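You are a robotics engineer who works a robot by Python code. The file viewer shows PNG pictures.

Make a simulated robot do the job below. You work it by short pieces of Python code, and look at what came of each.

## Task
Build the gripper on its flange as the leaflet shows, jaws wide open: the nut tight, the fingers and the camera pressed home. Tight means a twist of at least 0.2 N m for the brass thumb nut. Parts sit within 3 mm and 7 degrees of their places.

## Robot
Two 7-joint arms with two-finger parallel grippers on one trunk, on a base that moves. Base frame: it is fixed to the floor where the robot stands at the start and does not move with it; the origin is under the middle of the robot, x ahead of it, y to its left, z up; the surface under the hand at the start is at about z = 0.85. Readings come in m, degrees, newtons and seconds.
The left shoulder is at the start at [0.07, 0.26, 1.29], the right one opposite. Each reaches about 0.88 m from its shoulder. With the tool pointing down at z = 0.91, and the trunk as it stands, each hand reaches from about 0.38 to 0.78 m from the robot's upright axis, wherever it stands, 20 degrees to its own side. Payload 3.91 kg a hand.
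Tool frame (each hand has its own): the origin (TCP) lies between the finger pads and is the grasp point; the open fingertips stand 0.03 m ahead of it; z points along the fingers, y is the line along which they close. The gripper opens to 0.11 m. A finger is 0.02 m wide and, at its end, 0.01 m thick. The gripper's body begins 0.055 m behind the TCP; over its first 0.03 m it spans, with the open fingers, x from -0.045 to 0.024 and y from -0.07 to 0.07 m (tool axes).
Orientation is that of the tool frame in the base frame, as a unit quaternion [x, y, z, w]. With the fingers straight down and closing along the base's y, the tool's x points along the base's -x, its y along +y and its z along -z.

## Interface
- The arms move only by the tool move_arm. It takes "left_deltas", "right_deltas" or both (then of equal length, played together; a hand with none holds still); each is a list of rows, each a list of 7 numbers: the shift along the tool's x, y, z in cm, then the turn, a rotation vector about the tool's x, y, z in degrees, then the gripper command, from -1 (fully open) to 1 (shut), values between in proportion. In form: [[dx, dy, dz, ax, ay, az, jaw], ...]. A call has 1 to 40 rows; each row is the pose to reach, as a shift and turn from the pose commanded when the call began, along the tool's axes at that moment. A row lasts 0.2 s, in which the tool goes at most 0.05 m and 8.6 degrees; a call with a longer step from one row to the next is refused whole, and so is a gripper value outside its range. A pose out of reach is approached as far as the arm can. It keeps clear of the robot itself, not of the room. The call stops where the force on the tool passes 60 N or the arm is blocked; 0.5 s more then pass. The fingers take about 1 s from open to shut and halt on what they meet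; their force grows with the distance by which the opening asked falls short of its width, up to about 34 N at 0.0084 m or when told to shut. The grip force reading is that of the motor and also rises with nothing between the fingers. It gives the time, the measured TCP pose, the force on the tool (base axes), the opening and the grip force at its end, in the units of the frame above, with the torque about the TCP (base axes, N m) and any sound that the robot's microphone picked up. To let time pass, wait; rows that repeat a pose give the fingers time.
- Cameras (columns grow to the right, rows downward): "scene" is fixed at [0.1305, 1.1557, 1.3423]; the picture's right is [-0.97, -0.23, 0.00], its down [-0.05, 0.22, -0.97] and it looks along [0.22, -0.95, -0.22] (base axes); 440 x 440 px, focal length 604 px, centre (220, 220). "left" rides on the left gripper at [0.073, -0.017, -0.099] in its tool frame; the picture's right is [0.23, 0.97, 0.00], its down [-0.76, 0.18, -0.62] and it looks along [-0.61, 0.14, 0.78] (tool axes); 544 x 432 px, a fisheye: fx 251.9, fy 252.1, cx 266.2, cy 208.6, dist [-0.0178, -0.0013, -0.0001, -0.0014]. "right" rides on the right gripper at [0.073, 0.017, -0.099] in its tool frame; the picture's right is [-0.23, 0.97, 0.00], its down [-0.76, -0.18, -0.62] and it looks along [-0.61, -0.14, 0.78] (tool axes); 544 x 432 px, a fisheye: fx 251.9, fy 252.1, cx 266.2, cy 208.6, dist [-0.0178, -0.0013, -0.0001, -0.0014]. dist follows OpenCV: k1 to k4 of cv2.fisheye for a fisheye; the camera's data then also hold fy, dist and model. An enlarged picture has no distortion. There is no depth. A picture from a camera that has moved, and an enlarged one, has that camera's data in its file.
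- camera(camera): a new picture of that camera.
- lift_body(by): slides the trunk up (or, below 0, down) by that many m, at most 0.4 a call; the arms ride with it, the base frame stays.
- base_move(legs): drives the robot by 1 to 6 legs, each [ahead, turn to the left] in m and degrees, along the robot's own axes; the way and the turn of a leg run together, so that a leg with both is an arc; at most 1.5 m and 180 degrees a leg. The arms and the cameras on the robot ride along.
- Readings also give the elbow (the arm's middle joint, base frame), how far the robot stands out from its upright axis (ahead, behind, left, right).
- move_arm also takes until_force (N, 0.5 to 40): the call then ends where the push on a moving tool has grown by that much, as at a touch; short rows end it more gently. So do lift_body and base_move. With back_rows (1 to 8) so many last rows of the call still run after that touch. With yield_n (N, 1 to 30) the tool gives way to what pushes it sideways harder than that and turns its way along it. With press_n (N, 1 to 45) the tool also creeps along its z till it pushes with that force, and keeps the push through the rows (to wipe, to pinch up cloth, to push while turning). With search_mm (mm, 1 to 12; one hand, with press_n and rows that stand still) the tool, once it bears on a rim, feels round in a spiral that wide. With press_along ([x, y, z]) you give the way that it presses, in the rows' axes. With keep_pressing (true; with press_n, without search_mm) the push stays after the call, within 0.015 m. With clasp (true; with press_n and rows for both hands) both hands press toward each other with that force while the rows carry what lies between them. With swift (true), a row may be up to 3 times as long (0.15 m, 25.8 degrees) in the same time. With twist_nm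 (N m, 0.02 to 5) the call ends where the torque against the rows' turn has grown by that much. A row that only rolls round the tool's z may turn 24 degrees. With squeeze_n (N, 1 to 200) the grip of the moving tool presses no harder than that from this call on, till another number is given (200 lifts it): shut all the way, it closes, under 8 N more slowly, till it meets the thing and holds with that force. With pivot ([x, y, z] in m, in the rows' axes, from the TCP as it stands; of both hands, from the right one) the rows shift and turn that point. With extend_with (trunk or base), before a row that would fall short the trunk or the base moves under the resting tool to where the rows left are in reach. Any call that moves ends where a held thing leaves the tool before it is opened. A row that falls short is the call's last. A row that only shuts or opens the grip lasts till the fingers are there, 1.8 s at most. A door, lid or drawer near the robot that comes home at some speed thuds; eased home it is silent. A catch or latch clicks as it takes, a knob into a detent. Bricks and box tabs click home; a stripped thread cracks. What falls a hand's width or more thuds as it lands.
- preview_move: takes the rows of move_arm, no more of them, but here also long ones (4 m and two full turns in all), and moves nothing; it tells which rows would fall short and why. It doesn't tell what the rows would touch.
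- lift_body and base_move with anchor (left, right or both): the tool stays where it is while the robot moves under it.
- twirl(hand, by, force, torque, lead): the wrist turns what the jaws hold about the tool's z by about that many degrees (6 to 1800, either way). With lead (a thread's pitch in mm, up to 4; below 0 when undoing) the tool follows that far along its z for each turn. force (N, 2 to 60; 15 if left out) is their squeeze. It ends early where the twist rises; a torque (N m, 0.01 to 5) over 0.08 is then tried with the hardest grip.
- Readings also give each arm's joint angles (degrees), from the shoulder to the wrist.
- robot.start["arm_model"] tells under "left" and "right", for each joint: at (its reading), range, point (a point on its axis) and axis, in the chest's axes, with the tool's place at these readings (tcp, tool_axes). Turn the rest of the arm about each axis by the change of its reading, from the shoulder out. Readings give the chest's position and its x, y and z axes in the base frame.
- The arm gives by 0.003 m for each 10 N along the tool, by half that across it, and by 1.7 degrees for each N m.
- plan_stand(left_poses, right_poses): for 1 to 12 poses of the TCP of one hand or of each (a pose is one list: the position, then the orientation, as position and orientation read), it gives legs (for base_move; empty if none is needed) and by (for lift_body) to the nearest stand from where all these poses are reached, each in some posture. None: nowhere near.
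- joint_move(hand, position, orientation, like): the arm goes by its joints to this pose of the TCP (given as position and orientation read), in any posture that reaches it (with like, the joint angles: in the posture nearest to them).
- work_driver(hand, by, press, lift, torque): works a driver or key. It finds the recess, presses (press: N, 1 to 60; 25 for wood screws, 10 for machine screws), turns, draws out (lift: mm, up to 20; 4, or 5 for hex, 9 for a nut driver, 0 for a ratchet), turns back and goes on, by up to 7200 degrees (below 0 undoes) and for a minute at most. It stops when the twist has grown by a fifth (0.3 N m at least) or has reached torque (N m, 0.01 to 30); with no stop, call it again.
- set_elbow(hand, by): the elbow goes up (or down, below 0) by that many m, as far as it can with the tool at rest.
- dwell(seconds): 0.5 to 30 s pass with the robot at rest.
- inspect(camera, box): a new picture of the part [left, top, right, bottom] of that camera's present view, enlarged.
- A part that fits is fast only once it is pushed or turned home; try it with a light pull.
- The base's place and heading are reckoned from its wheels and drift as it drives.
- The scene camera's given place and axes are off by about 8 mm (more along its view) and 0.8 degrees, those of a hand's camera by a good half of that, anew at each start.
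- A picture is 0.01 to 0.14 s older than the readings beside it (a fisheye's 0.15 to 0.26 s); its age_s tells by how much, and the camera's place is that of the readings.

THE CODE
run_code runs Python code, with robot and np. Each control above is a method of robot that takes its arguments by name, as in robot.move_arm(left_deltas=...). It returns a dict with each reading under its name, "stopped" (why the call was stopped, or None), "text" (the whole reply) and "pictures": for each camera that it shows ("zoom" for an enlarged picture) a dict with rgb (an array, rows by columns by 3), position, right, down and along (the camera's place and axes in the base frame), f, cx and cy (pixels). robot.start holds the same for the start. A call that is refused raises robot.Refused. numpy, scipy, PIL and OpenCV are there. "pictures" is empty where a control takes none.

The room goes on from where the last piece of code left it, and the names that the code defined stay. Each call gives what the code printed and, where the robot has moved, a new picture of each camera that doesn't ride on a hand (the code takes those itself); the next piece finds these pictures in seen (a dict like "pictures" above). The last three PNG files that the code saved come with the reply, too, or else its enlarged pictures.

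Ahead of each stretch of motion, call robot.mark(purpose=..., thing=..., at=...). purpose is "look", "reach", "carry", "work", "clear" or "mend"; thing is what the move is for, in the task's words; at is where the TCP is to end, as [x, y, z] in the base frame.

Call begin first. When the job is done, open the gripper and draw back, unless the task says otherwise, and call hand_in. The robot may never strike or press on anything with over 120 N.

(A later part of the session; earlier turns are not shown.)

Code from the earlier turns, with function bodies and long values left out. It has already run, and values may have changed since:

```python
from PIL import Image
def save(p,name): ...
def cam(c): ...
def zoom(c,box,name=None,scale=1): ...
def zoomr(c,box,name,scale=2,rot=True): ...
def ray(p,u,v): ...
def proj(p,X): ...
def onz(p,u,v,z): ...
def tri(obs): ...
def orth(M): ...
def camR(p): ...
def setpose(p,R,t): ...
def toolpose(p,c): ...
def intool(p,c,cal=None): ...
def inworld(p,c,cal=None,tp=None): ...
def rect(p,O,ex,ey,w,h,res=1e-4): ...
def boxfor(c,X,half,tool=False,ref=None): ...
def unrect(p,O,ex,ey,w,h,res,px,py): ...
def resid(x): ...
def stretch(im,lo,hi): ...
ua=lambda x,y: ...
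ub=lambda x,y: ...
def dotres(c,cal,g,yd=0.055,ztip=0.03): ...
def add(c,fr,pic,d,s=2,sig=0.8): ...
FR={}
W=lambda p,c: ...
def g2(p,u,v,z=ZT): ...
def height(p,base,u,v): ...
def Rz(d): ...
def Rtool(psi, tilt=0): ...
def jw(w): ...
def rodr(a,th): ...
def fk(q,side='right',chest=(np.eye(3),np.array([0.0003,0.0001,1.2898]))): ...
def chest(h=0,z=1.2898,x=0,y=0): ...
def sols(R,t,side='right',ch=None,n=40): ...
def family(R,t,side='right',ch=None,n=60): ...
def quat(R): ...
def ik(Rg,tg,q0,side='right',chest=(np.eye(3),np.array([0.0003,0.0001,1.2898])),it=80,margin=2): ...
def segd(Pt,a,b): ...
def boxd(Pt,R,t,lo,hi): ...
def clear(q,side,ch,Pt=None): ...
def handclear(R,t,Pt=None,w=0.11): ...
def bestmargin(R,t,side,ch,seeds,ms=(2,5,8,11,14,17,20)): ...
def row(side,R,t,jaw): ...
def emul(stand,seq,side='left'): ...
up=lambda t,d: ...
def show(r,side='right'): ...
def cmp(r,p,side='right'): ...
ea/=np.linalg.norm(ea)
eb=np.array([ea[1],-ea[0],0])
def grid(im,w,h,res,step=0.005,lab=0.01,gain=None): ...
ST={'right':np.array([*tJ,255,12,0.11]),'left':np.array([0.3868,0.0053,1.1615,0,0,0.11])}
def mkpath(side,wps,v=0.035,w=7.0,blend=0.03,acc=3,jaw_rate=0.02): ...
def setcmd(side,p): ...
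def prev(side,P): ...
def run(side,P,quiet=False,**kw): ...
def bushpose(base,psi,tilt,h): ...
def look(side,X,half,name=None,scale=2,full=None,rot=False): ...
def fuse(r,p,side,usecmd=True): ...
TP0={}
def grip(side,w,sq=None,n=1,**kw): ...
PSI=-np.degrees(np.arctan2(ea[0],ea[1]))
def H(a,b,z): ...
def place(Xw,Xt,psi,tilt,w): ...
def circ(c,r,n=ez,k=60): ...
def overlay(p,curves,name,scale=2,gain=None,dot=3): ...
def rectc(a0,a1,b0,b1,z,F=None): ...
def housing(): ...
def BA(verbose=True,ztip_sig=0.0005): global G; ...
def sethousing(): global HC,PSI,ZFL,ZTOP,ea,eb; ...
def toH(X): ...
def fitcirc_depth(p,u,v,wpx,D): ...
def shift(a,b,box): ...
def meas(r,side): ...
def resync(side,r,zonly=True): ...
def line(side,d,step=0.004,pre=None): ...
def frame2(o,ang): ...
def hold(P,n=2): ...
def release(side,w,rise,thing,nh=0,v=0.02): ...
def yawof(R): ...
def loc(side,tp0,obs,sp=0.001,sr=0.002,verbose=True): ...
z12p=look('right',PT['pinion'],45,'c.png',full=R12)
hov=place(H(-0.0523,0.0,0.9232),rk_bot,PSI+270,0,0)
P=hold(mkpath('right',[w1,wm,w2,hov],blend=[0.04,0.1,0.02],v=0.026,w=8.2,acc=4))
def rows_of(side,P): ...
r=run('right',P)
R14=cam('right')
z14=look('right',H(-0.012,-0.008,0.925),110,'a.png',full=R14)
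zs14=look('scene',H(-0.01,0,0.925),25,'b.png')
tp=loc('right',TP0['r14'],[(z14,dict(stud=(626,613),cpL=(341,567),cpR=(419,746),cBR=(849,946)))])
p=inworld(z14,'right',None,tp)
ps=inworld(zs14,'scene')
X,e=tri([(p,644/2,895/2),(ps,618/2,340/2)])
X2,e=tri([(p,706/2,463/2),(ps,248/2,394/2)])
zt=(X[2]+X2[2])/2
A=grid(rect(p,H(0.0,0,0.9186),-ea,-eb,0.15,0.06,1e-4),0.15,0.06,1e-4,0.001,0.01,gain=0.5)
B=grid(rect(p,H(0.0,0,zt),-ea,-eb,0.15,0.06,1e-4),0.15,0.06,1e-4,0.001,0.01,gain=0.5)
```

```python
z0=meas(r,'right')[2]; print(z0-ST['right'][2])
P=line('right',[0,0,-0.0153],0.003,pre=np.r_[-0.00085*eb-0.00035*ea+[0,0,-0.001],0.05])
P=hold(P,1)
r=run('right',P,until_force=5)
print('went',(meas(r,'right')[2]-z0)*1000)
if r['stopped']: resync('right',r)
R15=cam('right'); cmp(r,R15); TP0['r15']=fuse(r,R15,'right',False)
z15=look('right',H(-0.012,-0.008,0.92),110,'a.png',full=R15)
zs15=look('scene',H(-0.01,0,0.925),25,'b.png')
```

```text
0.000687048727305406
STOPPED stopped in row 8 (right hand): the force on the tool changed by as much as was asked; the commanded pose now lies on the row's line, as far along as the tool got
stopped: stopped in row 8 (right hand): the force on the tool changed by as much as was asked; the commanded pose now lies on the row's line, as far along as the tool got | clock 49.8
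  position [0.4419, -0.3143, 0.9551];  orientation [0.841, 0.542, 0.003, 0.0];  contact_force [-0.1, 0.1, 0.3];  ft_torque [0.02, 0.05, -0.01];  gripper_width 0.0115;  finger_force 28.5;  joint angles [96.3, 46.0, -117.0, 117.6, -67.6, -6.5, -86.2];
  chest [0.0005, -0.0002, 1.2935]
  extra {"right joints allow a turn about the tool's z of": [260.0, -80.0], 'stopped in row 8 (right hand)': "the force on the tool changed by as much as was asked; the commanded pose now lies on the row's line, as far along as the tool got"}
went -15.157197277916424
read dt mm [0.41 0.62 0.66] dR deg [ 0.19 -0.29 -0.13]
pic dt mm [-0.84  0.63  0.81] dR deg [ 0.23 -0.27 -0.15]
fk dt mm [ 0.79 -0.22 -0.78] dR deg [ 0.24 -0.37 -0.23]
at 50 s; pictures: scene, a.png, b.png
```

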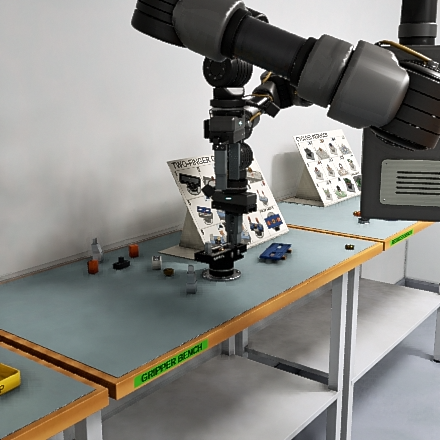

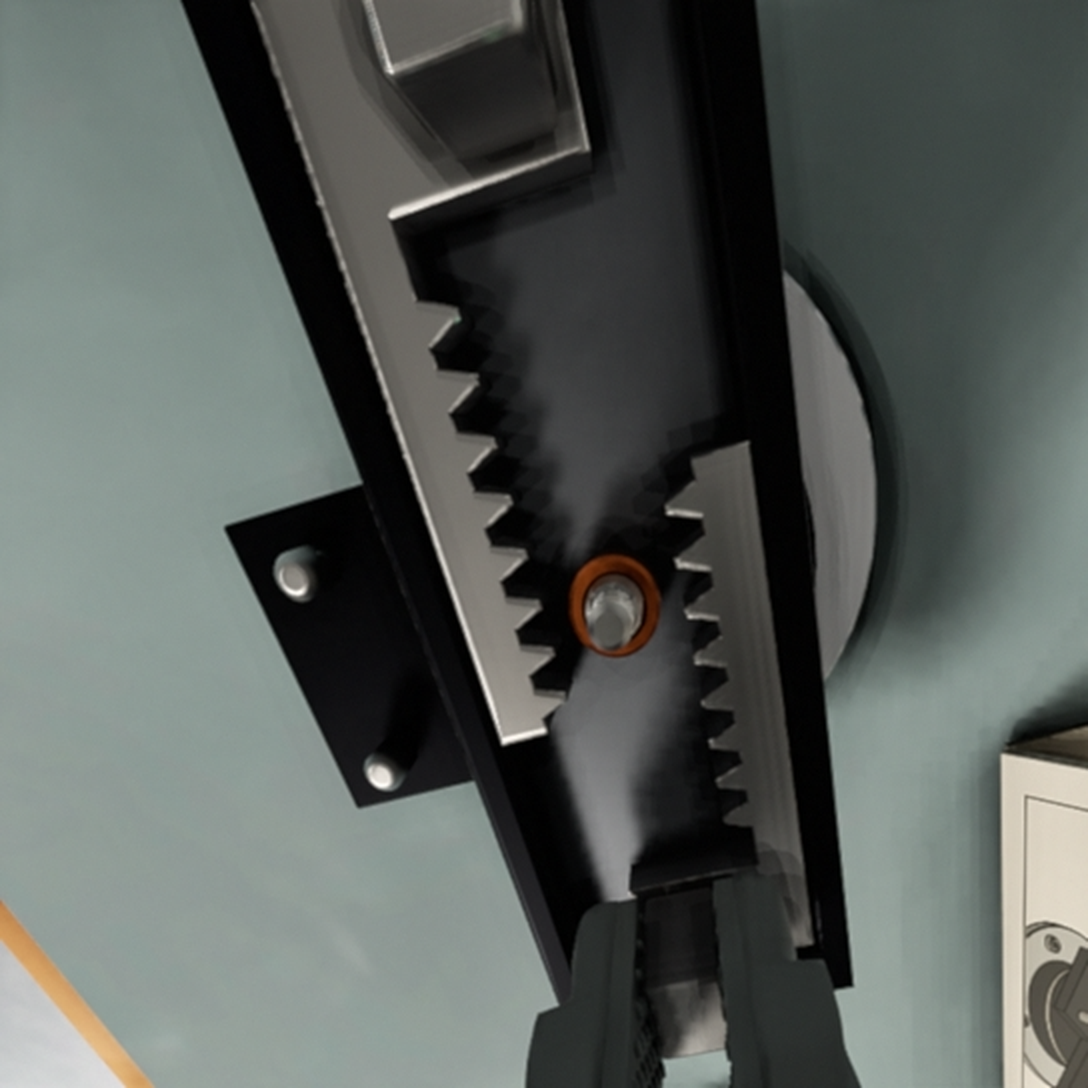

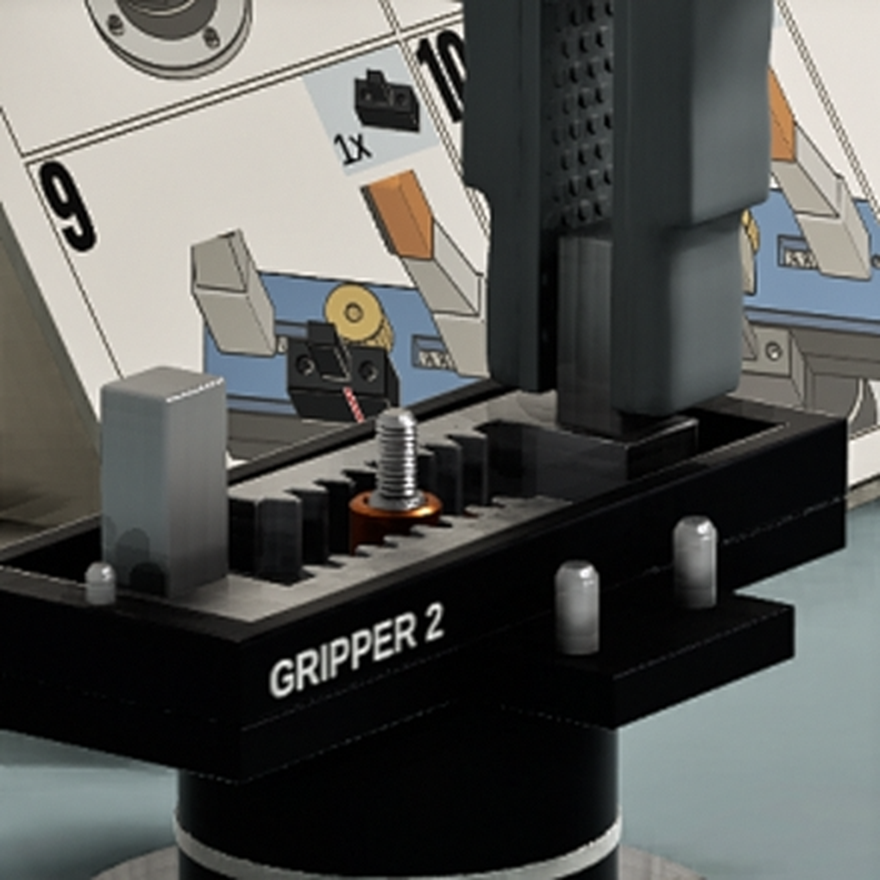

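```python
tp=loc('right',TP0['r15'],[(z15,dict(stud=(610,630),cpL=(293,578),cpR=(380,773),cBR=(854,986)))])
p=inworld(z15,'right',None,tp)
print([np.round(toH(onz(p,u/2,v/2,0.9186))*1000,2) for u,v in[(815,943),(748,440),(503,745)]])
grid(rect(p,H(-0.01,0,0.9186),-ea,-eb,0.11,0.06,7e-5),0.11,0.06,7e-5,0.001,0.01,gain=0.5).save('a.png')
pp=inworld(z12p,'right',None,TP0['r12']); pc=onz(pp,517/2,839/2,0.8611)
grid(rect(pp,pc,[1,0,0],[0,-1,0],0.04,0.04,5e-5),0.04,0.04,5e-5,0.001,0.005).save('b.png')
```

```text
loc corr [ 0.04 -0.13 -0.48  0.01  0.31  0.82] res [-0.1 -0.9  0.   0.2  0.4  1.1 -0.3 -0.4]
[array([-60.83,  21.81, 918.6 ]), array([ 14.69,  21.48, 918.6 ]), array([-14.21, -21.72, 918.6 ])]
at 50 s; pictures: a.png, b.png
```

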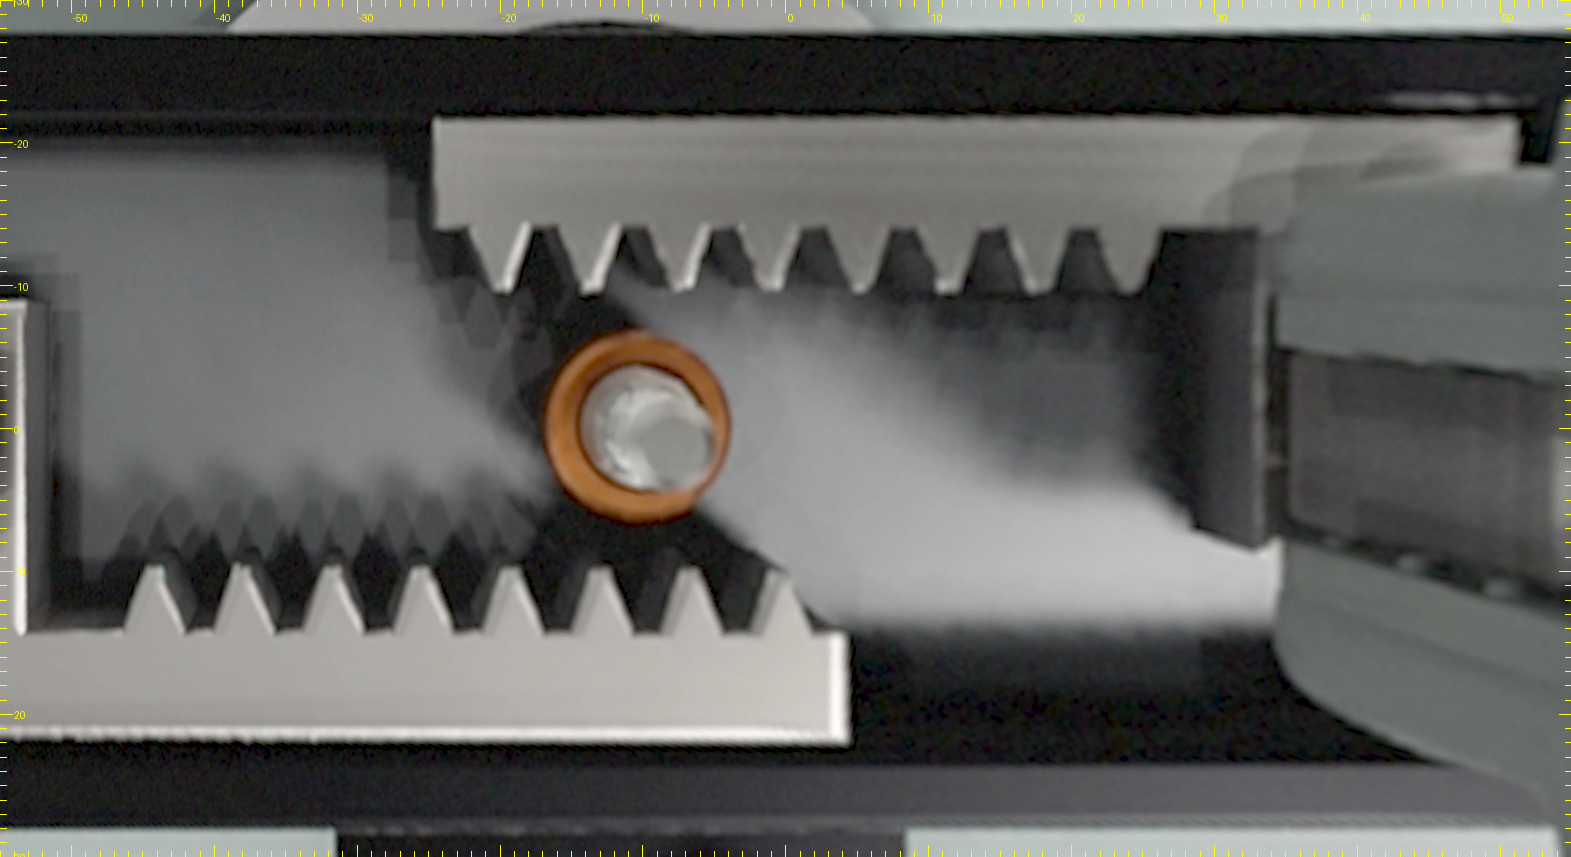

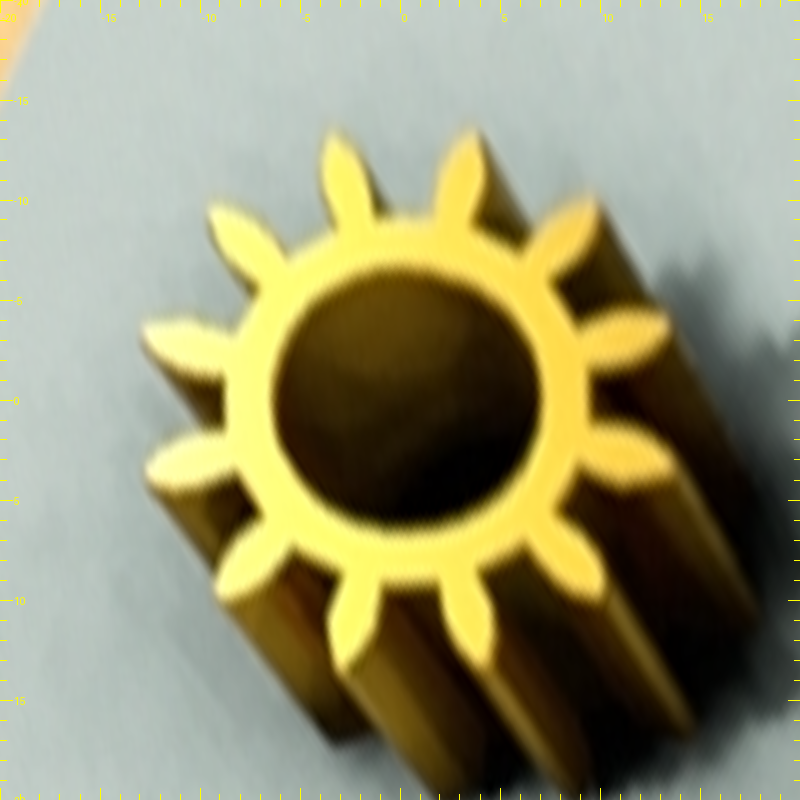

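```python
r=release('right',0.024,0.036,'second rack')
zl=look('left',H(0,0,0.92),40,'c.png')
pin0=np.array([0.1548,-0.5843,0.8611])
s=ST['right'].copy()
hv=np.r_[pin0[:2],0.91,180.8,0,0.044]
P=hold(mkpath('right',[np.r_[s[:2]+0.25*(hv[:2]-s[:2]),1.0,s[3]-14,0,0.035],np.r_[hv[:2],0.96,hv[3]+2,0,0.044],hv],blend=[0.05,0.04],v=0.04))
print(len(P),prev('right',P),min(handclear(Rtool(p[3],p[4]),p[:3],w=0.044) for p in P))
robot.mark(purpose='reach',thing='pinion',at=[float(hv[0]),float(hv[1]),0.8866])
r=run('right',P)
R16=cam('right'); cmp(r,R16); TP0['r16']=fuse(r,R16,'right',False)
z16=look('right',pin0+[0,0,0.005],50,'a.png',full=R16)
Rt,tt=TP0['r16']
grid(rect(inworld(z16,'right',None,TP0['r16']),np.r_[tt[:2],pin0[2]],Rt[:,1],-Rt[:,0],0.04,0.04,5e-5),0.04,0.04,5e-5,0.001,0.005).save('b.png')
```

```text
stopped: None | clock 51.6
  position [0.442, -0.3136, 0.9894];  orientation [0.841, 0.542, 0.003, 0.0];  contact_force [0.0, 0.0, 0.3];  ft_torque [-0.03, -0.02, -0.02];  gripper_width 0.0247;  finger_force 0.0;  joint angles [100.6, 46.7, -115.1, 120.4, -71.0, -2.6, -83.9];
  chest [0.0006, -0.0004, 1.2935]
  extra {"right joints allow a turn about the tool's z of": [250.0, -90.0]}
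15 every row is in reach 0.09001798239352655
stopped: None | clock 54.9
  position [0.1549, -0.5841, 0.9072];  orientation [1.0, 0.006, 0.003, -0.003];  contact_force [-0.1, 0.2, -0.4];  ft_torque [0.01, 0.01, -0.02];  gripper_width 0.0435;  finger_force 0.0;  joint angles [84.5, 111.1, -119.6, 120.6, -57.8, -14.8, -86.1];
  chest [0.0013, -0.001, 1.3034]
  extra {'left_mean force': [-0.08, -0.08, -0.03], 'right_mean force': [0.14, -0.08, -0.2], "right joints allow a turn about the tool's z of": [260.0, -80.0]}
read dt mm [ 0.1  0.2 -2.8] dR deg [ 0.35 -0.34 -0.11]
pic dt mm [ 0.17  0.11 -3.66] dR deg [ 0.37 -0.21 -0.16]
fk dt mm [ 1.23 -0.27 -2.04] dR deg [ 0.32 -0.43 -0.17]
at 55 s; pictures: scene, c.png, a.png, b.png
```

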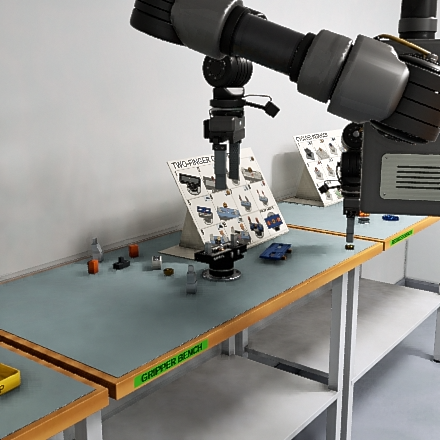

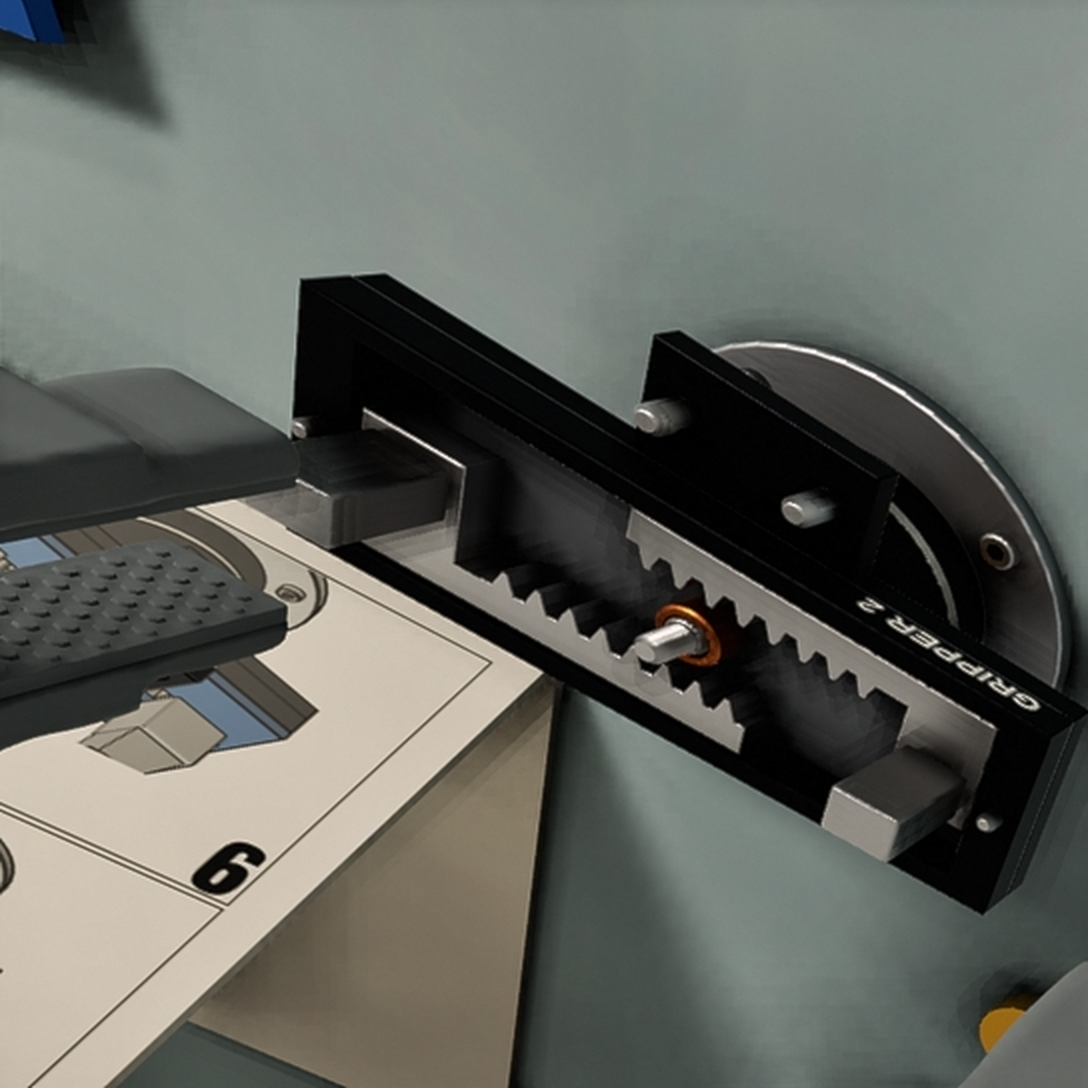

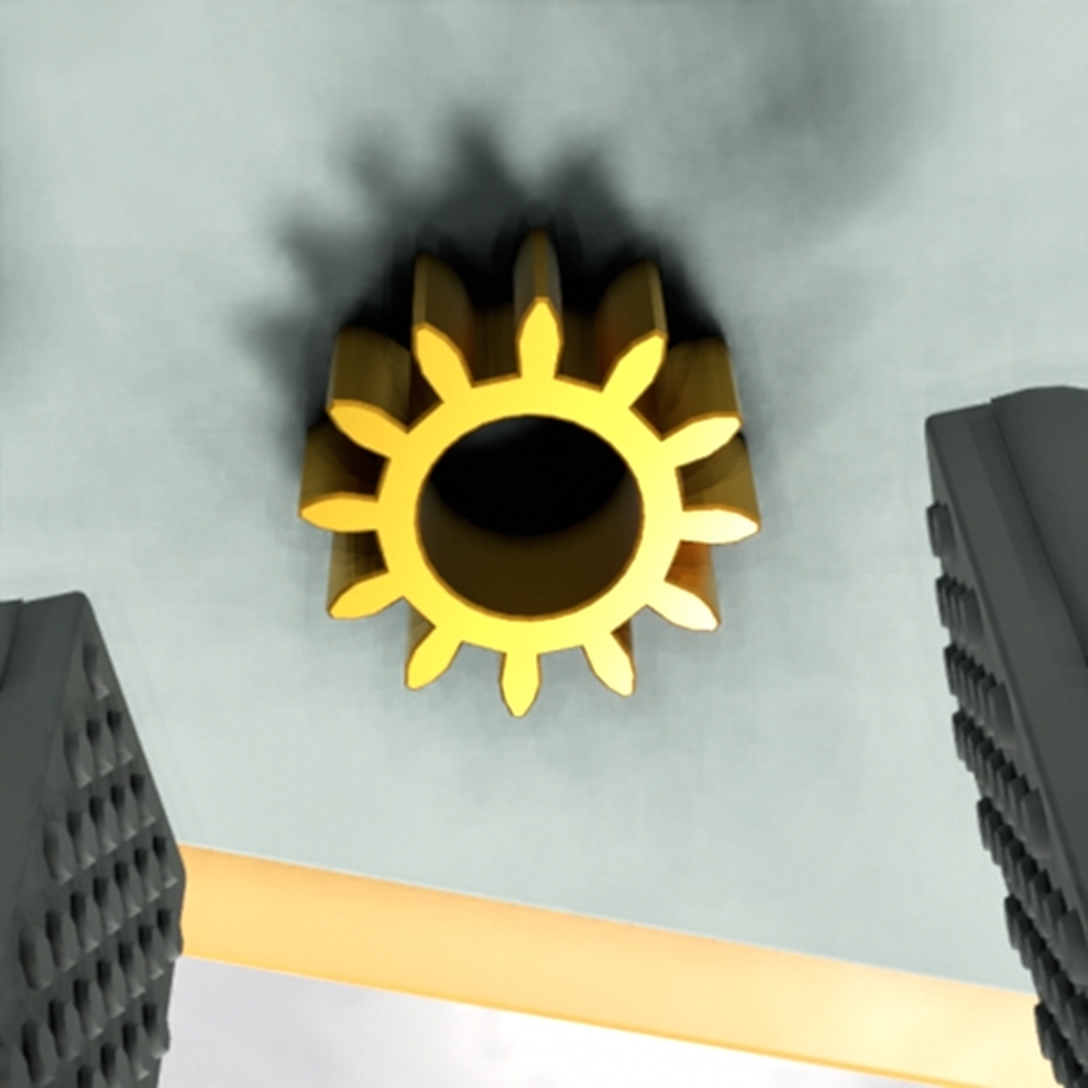

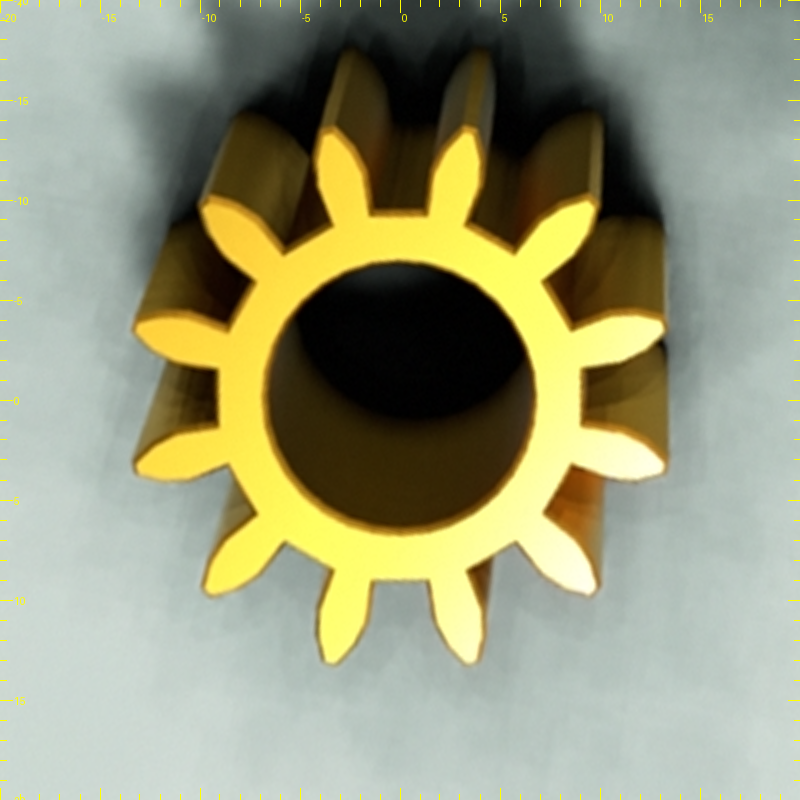

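```python
g=ST['right'].copy(); g[2]+=0.8862-tt[2]; g[5]=0.036; g[:2]+=0.0002*Rt[:2,0]
r=run('right',mkpath('right',[g],v=0.010,acc=2),quiet=True)
r=grip('right',0.0,16,n=2)
R17=cam('right'); cmp(r,R17); TP0['r17']=fuse(r,R17,'right',False)
z17=look('right',pin0,50,'a.png',full=R17)
zs17=look('scene',pin0,15,'b.png')
```

```text
stopped: None | clock 57.7
  position [0.1559, -0.5835, 0.8851];  orientation [1.0, 0.006, 0.003, -0.005];  contact_force [-0.5, -0.5, -0.1];  ft_torque [0.0, -0.01, 0.01];  gripper_width 0.026;  finger_force 16.9;  joint angles [84.3, 108.6, -125.0, 118.1, -52.1, -15.7, -87.3];
  chest [0.0011, -0.0009, 1.3034]
  extra {'left_mean force': [0.03, -0.25, 0.04], 'right_mean force': [0.07, -0.05, 0.02], "right joints allow a turn about the tool's z of": [260.0, -80.0]}
read dt mm [ 0.9   0.8  -3.71] dR deg [ 0.58 -0.34 -0.11]
pic dt mm [ 1.25  1.09 -4.12] dR deg [ 0.53 -0.21 -0.08]
fk dt mm [ 0.92 -0.05 -2.69] dR deg [ 0.41 -0.25 -0.17]
at 58 s; pictures: scene, a.png, b.png
```

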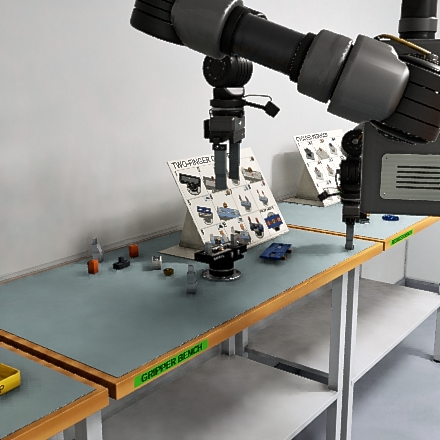

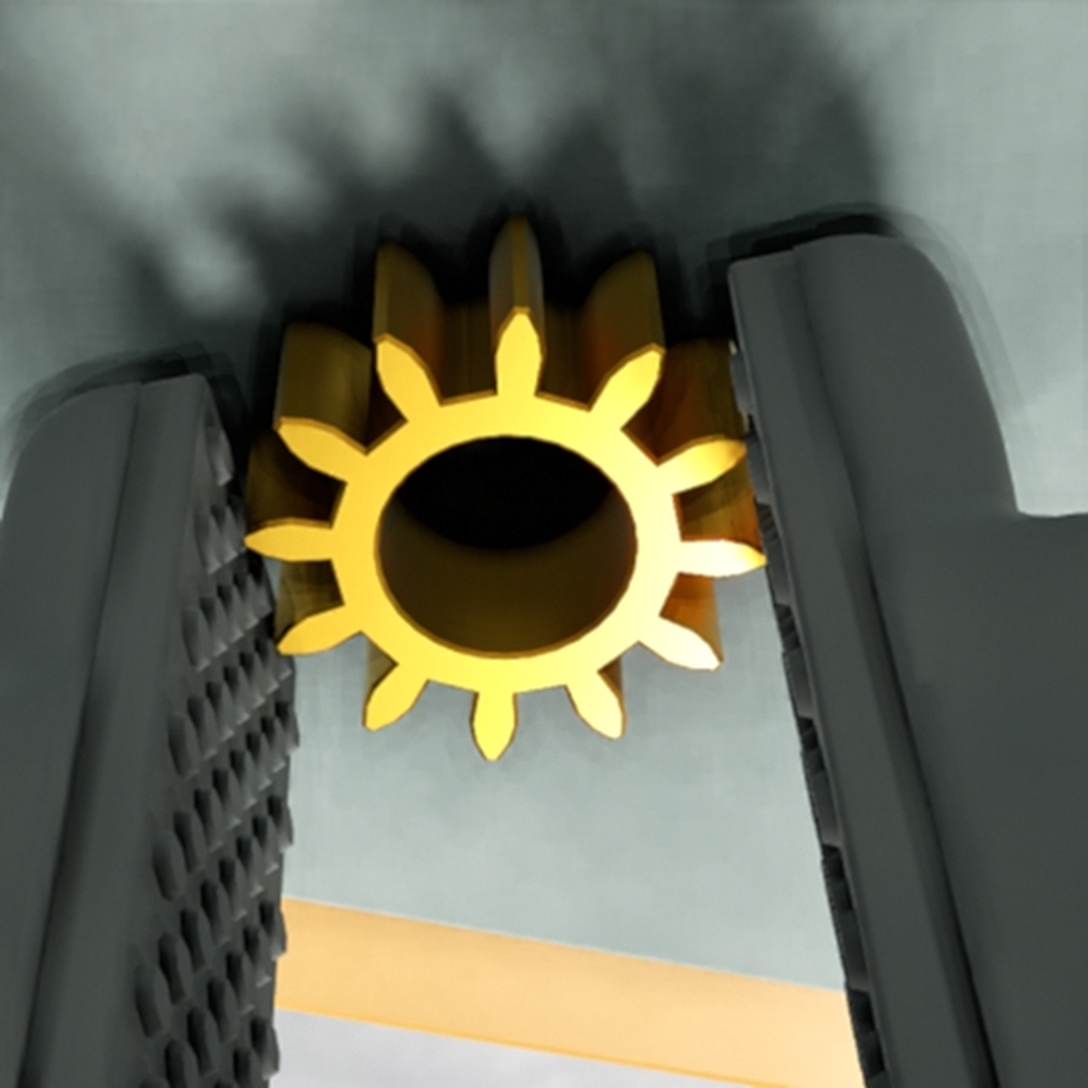

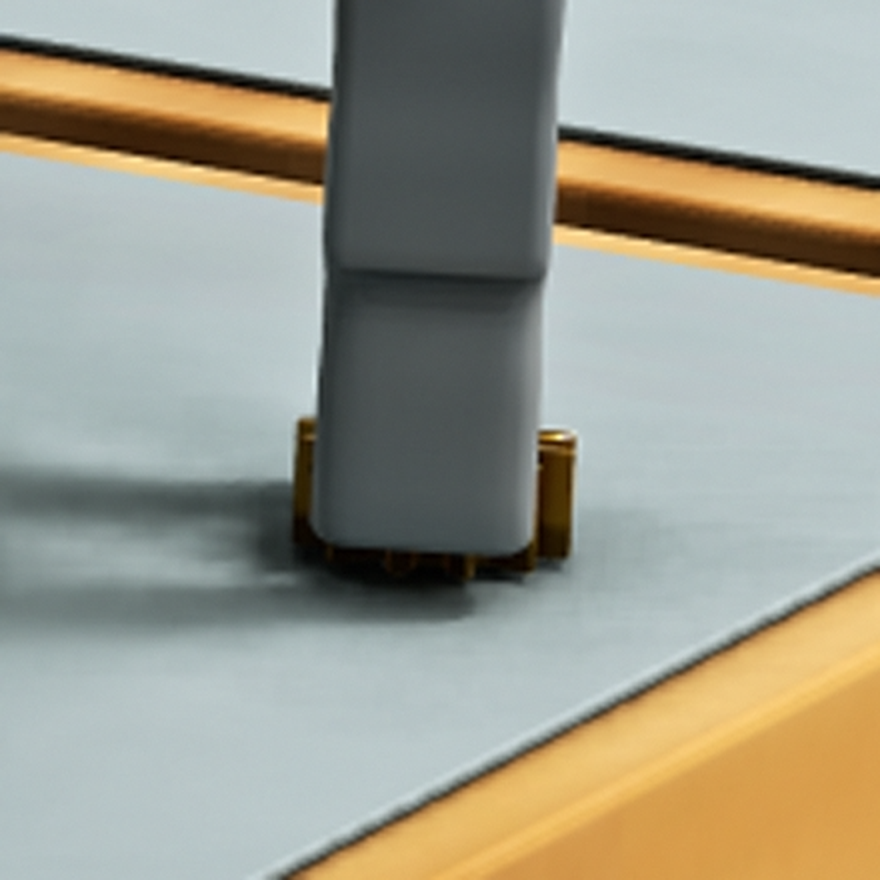

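```python
Rt,tt=TP0['r17']; p=inworld(z17,'right',None,TP0['r17'])
ptop=Rt.T@(onz(p,507/2,548/2,0.8611)-tt); print(ptop)
s=ST['right'].copy()
hov=place(H(0.0002,0,0.9235+0.0105),ptop,PSI+180+16.0,0,0)
w1=s.copy(); w1[2]=0.97
w2=hov.copy(); w2[2]=1.005
wm=w1+0.6*(w2-w1); wm[2]=1.005
P=hold(mkpath('right',[w1,wm,w2,hov],blend=[0.05,0.08,0.02],v=0.03,acc=4))
for q in P[-9:]: print(np.round(toH(q[:3]-[0,0,0.035])*1000))
print(len(P),prev('right',P),min(handclear(Rtool(p[3],p[4]),p[:3],w=0.027) for p in P))
robot.mark(purpose='carry',thing='pinion',at=[float(x) for x in hov[:3]-[0,0,0.009]])
r=run('right',P)
R18=cam('right'); cmp(r,R18); TP0['r18']=fuse(r,R18,'right',False); save(R18,'c.png')
z18=look('right',H(0,-0.008,0.925),60,'a.png',full=R18)
zs18=look('scene',H(0,0,0.925),20,'b.png')
```

```text
[-0.001   0.      0.0244]
[-79. -28. 970.]
[-52. -18. 970.]
[-24.  -8. 970.]
[ -2.  -0. 962.]
[  0.   1. 943.]
[  0.   1. 930.]
[  0.   1. 923.]
[  0.   1. 923.]
[  0.   1. 923.]
24 every row is in reach 0.07739402782639163
stopped: None | clock 62.7
  position [0.4649, -0.2679, 0.9571];  orientation [0.997, -0.075, 0.004, -0.003];  contact_force [-0.4, 0.1, 0.1];  ft_torque [-0.04, 0.01, 0.01];  gripper_width 0.026;  finger_force 16.2;  joint angles [82.6, 40.1, -97.6, 111.0, -80.1, -10.1, -11.2];
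  chest [-0.0007, -0.0001, 1.3122]
  extra {'left_mean force': [0.08, -0.16, 0.22], 'right_mean force': [-0.23, -0.49, -0.34], "right joints allow a turn about the tool's z of": [180.0, -170.0]}
read dt mm [ 0.25  0.06 -1.32] dR deg [ 0.31 -0.48 -0.28]
pic dt mm [0.54 1.54 0.3 ] dR deg [ 0.37 -0.38 -0.16]
fk dt mm [-0.62  0.66  0.23] dR deg [ 0.18 -0.5  -0.07]
at 63 s; pictures: scene, c.png, a.png, b.png
```

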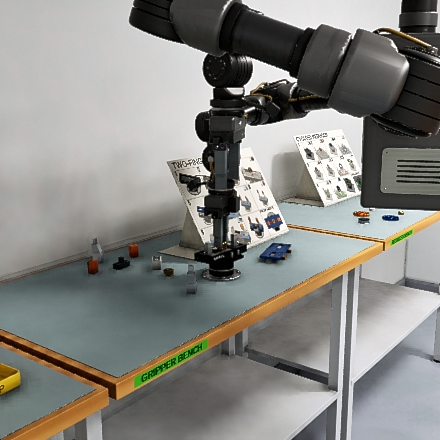

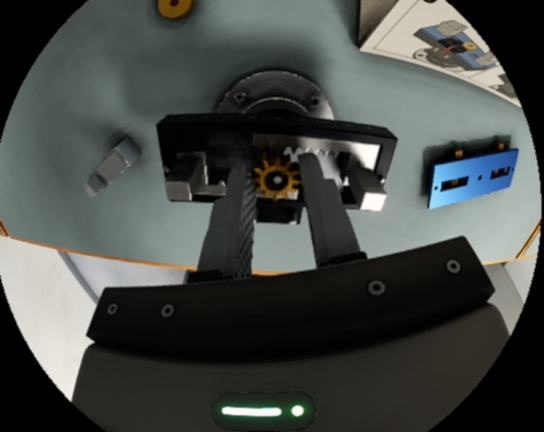

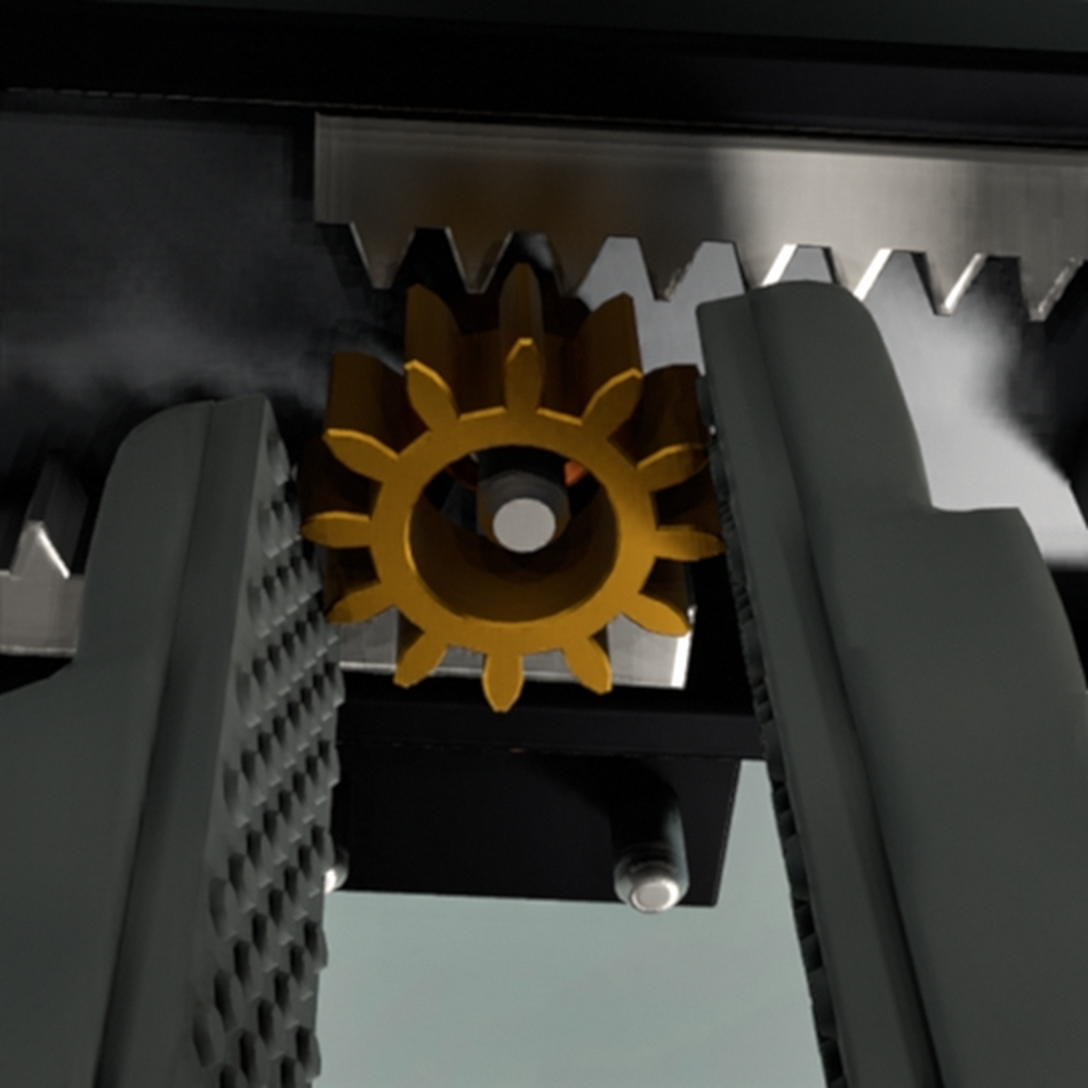

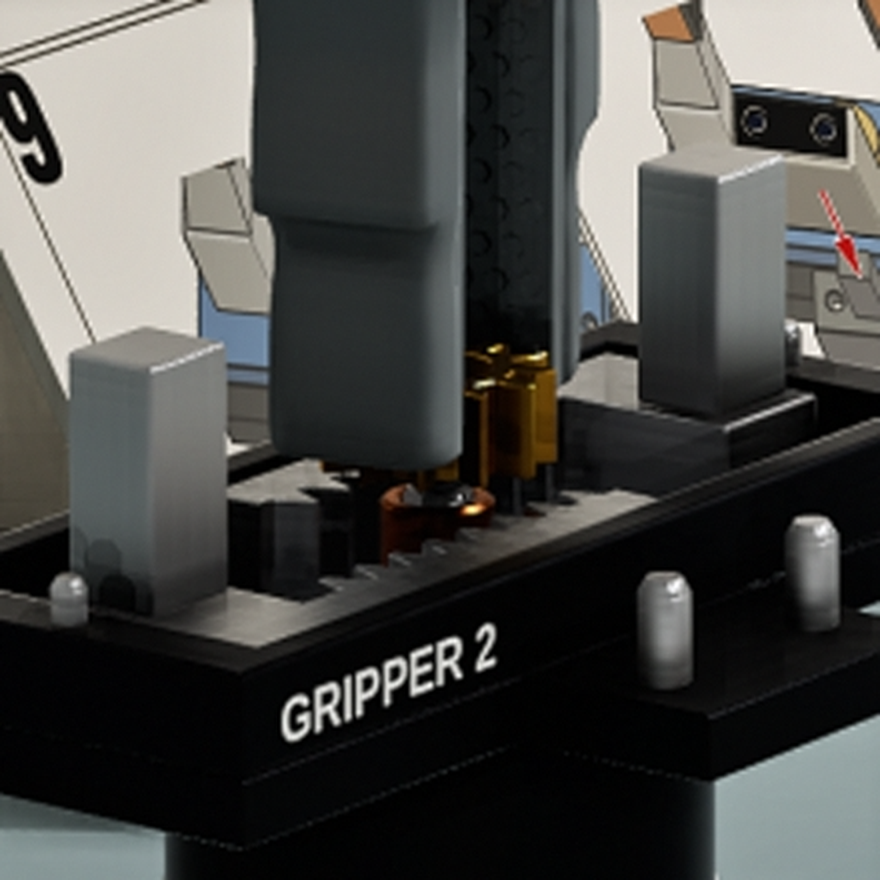

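```python
z18a=look('right',H(0.06,0.01,0.92),45,'a.png',full=R18)
z18b=look('right',H(-0.06,0.01,0.92),45,'b.png',full=R18)
```

```text
at 63 s; pictures: a.png, b.png
```

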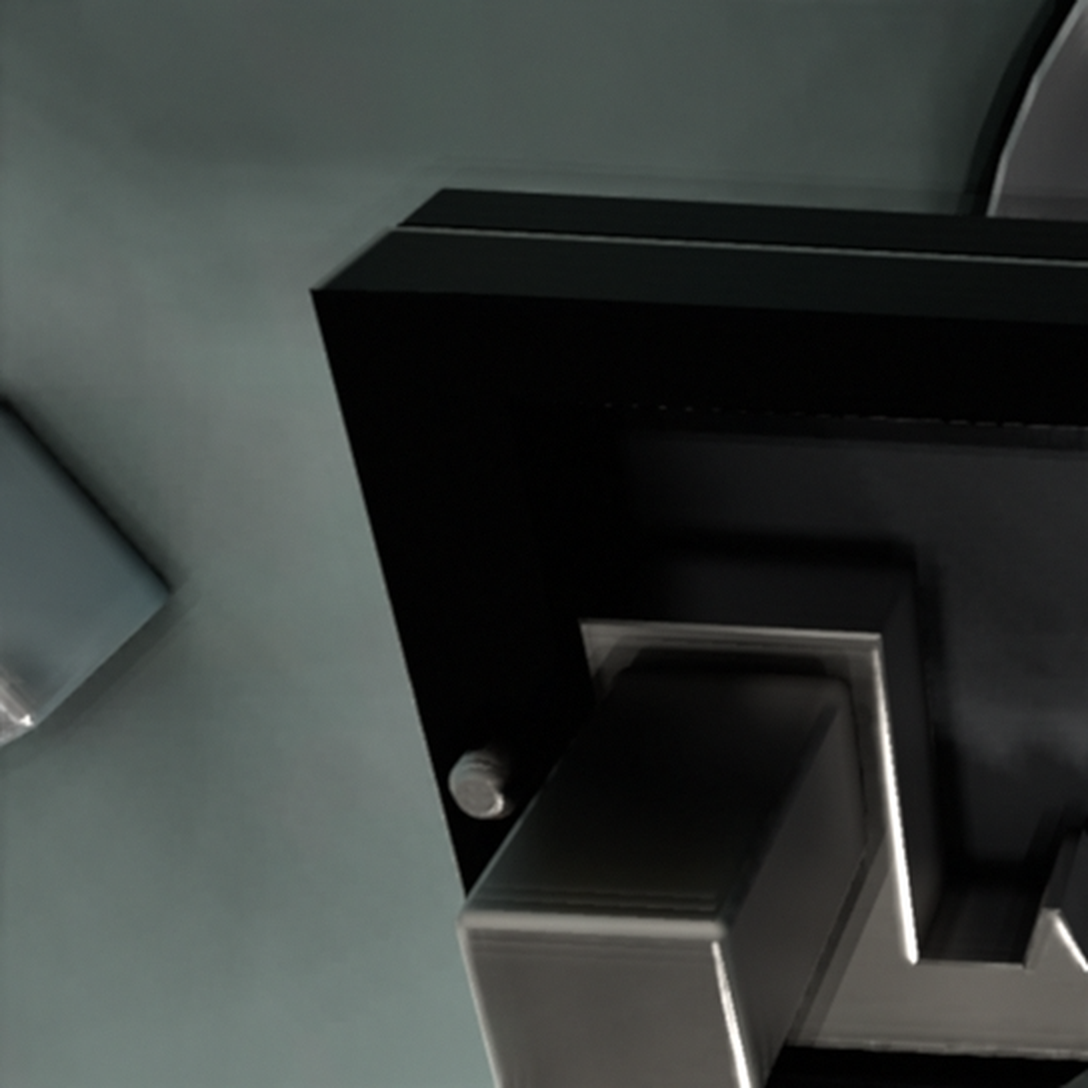

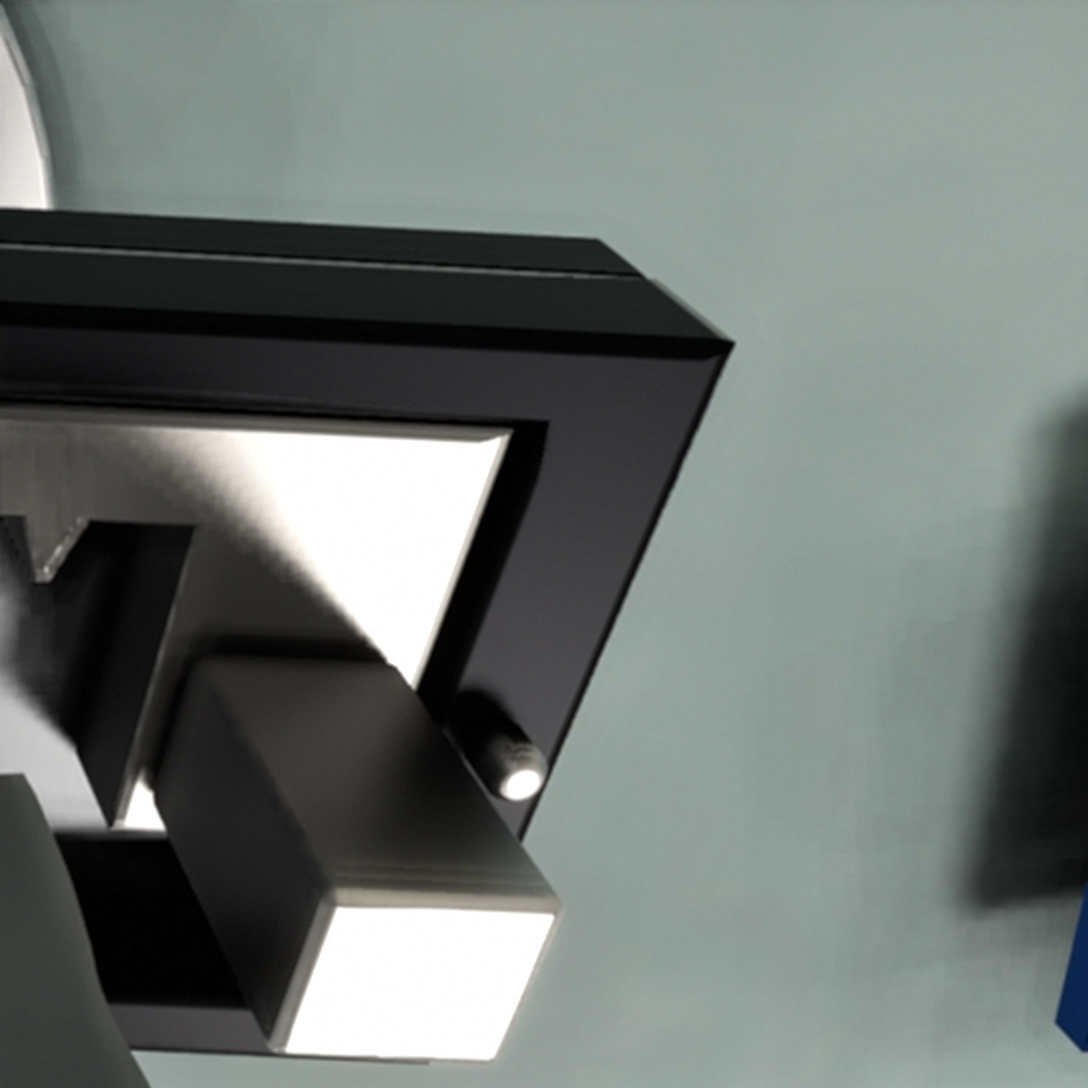

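```python
add('right','r18',z18,dict(stud=(525,525),cpR=(653,893)))
add('right','r18',z18a,dict(pinL=(474,797),cBL=(311,289)))
add('right','r18',z18b,dict(pinR=(521,784),cBR=(736,343)))
add('right','r14',z14,dict(stud=(626,613),cpL=(341,567),cpR=(419,746),cBR=(849,946)))
BA()
tp=FR['r18']; p=inworld(z18,'right',None,tp)
ztop=(tp[1]+tp[0]@ptop)[2]; print(ztop,toH(tp[1]+tp[0]@ptop)*1000, toH(onz(p,515/2,534/2,ztop))*1000)
A=grid(rect(p,H(0,0,ztop),-ea,-eb,0.04,0.05,5e-5),0.04,0.05,5e-5,0.001,0.005,gain=0.6)
B=grid(rect(p,H(0,0,0.9186),-ea,-eb,0.04,0.05,5e-5),0.04,0.05,5e-5,0.001,0.005,gain=0.6)
Image.fromarray(np.hstack([np.array(A),np.array(B)])).save('a.png')
```

```text
right [-0.8  -5.3   6.73  7.52  0.43 -0.93] +- [0.22 0.16 0.53 0.84 0.95 0.74]
left [-0.82 -0.19 -0.93  6.71 10.19 -1.51] +- [0.25 0.2  0.55 1.03 1.51 0.91]
scene [  5.58  -8.35 -12.31   4.28  -0.41   1.4 ] +- [1.77 2.17 1.66 0.81 1.26 1.13]
g [2.0819 4.1672 4.4949] 0.055186189579855736 0.029924527481147645 rms 0.5460623500479135
{'left0': array([ 0.31, -0.33,  0.44, -0.92, -0.44,  1.08]), 'r1': array([-1.02,  0.64, -0.05,  1.95,  0.3 , -0.33]), 'r14': array([-0.13, -0.2 ,  0.03, -0.19,  0.06,  0.14]), 'r18': array([ 0.34, -0.22, -0.25,  0.01,  0.26,  0.14]), 'r5': array([ 0.08, -0.36, -0.18, -1.06,  0.11, -0.07]), 'r7': array([ 0.66,  0.5 , -0.08, -0.13, -0.4 ,  0.43]), 'r9': array([ 0.12,  0.23, -0.12, -0.02, -0.37, -0.02]), 'right0': array([-0.65, -0.12,  0.27,  0.03,  1.35,  0.4 ])}
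  big scene0 cFL [-0.6163  2.2519]
  big scene0 pinL [ 0.5746 -2.3062]
HC [ 0.4635 -0.2678  0.    ] -24.32696287685217 0.9194821279792781 0.9316865064102607
0.9335787755738293 [  0.7563   0.2848 933.5788] [  0.6675   0.4453 933.5788]
at 63 s; pictures: a.png
```

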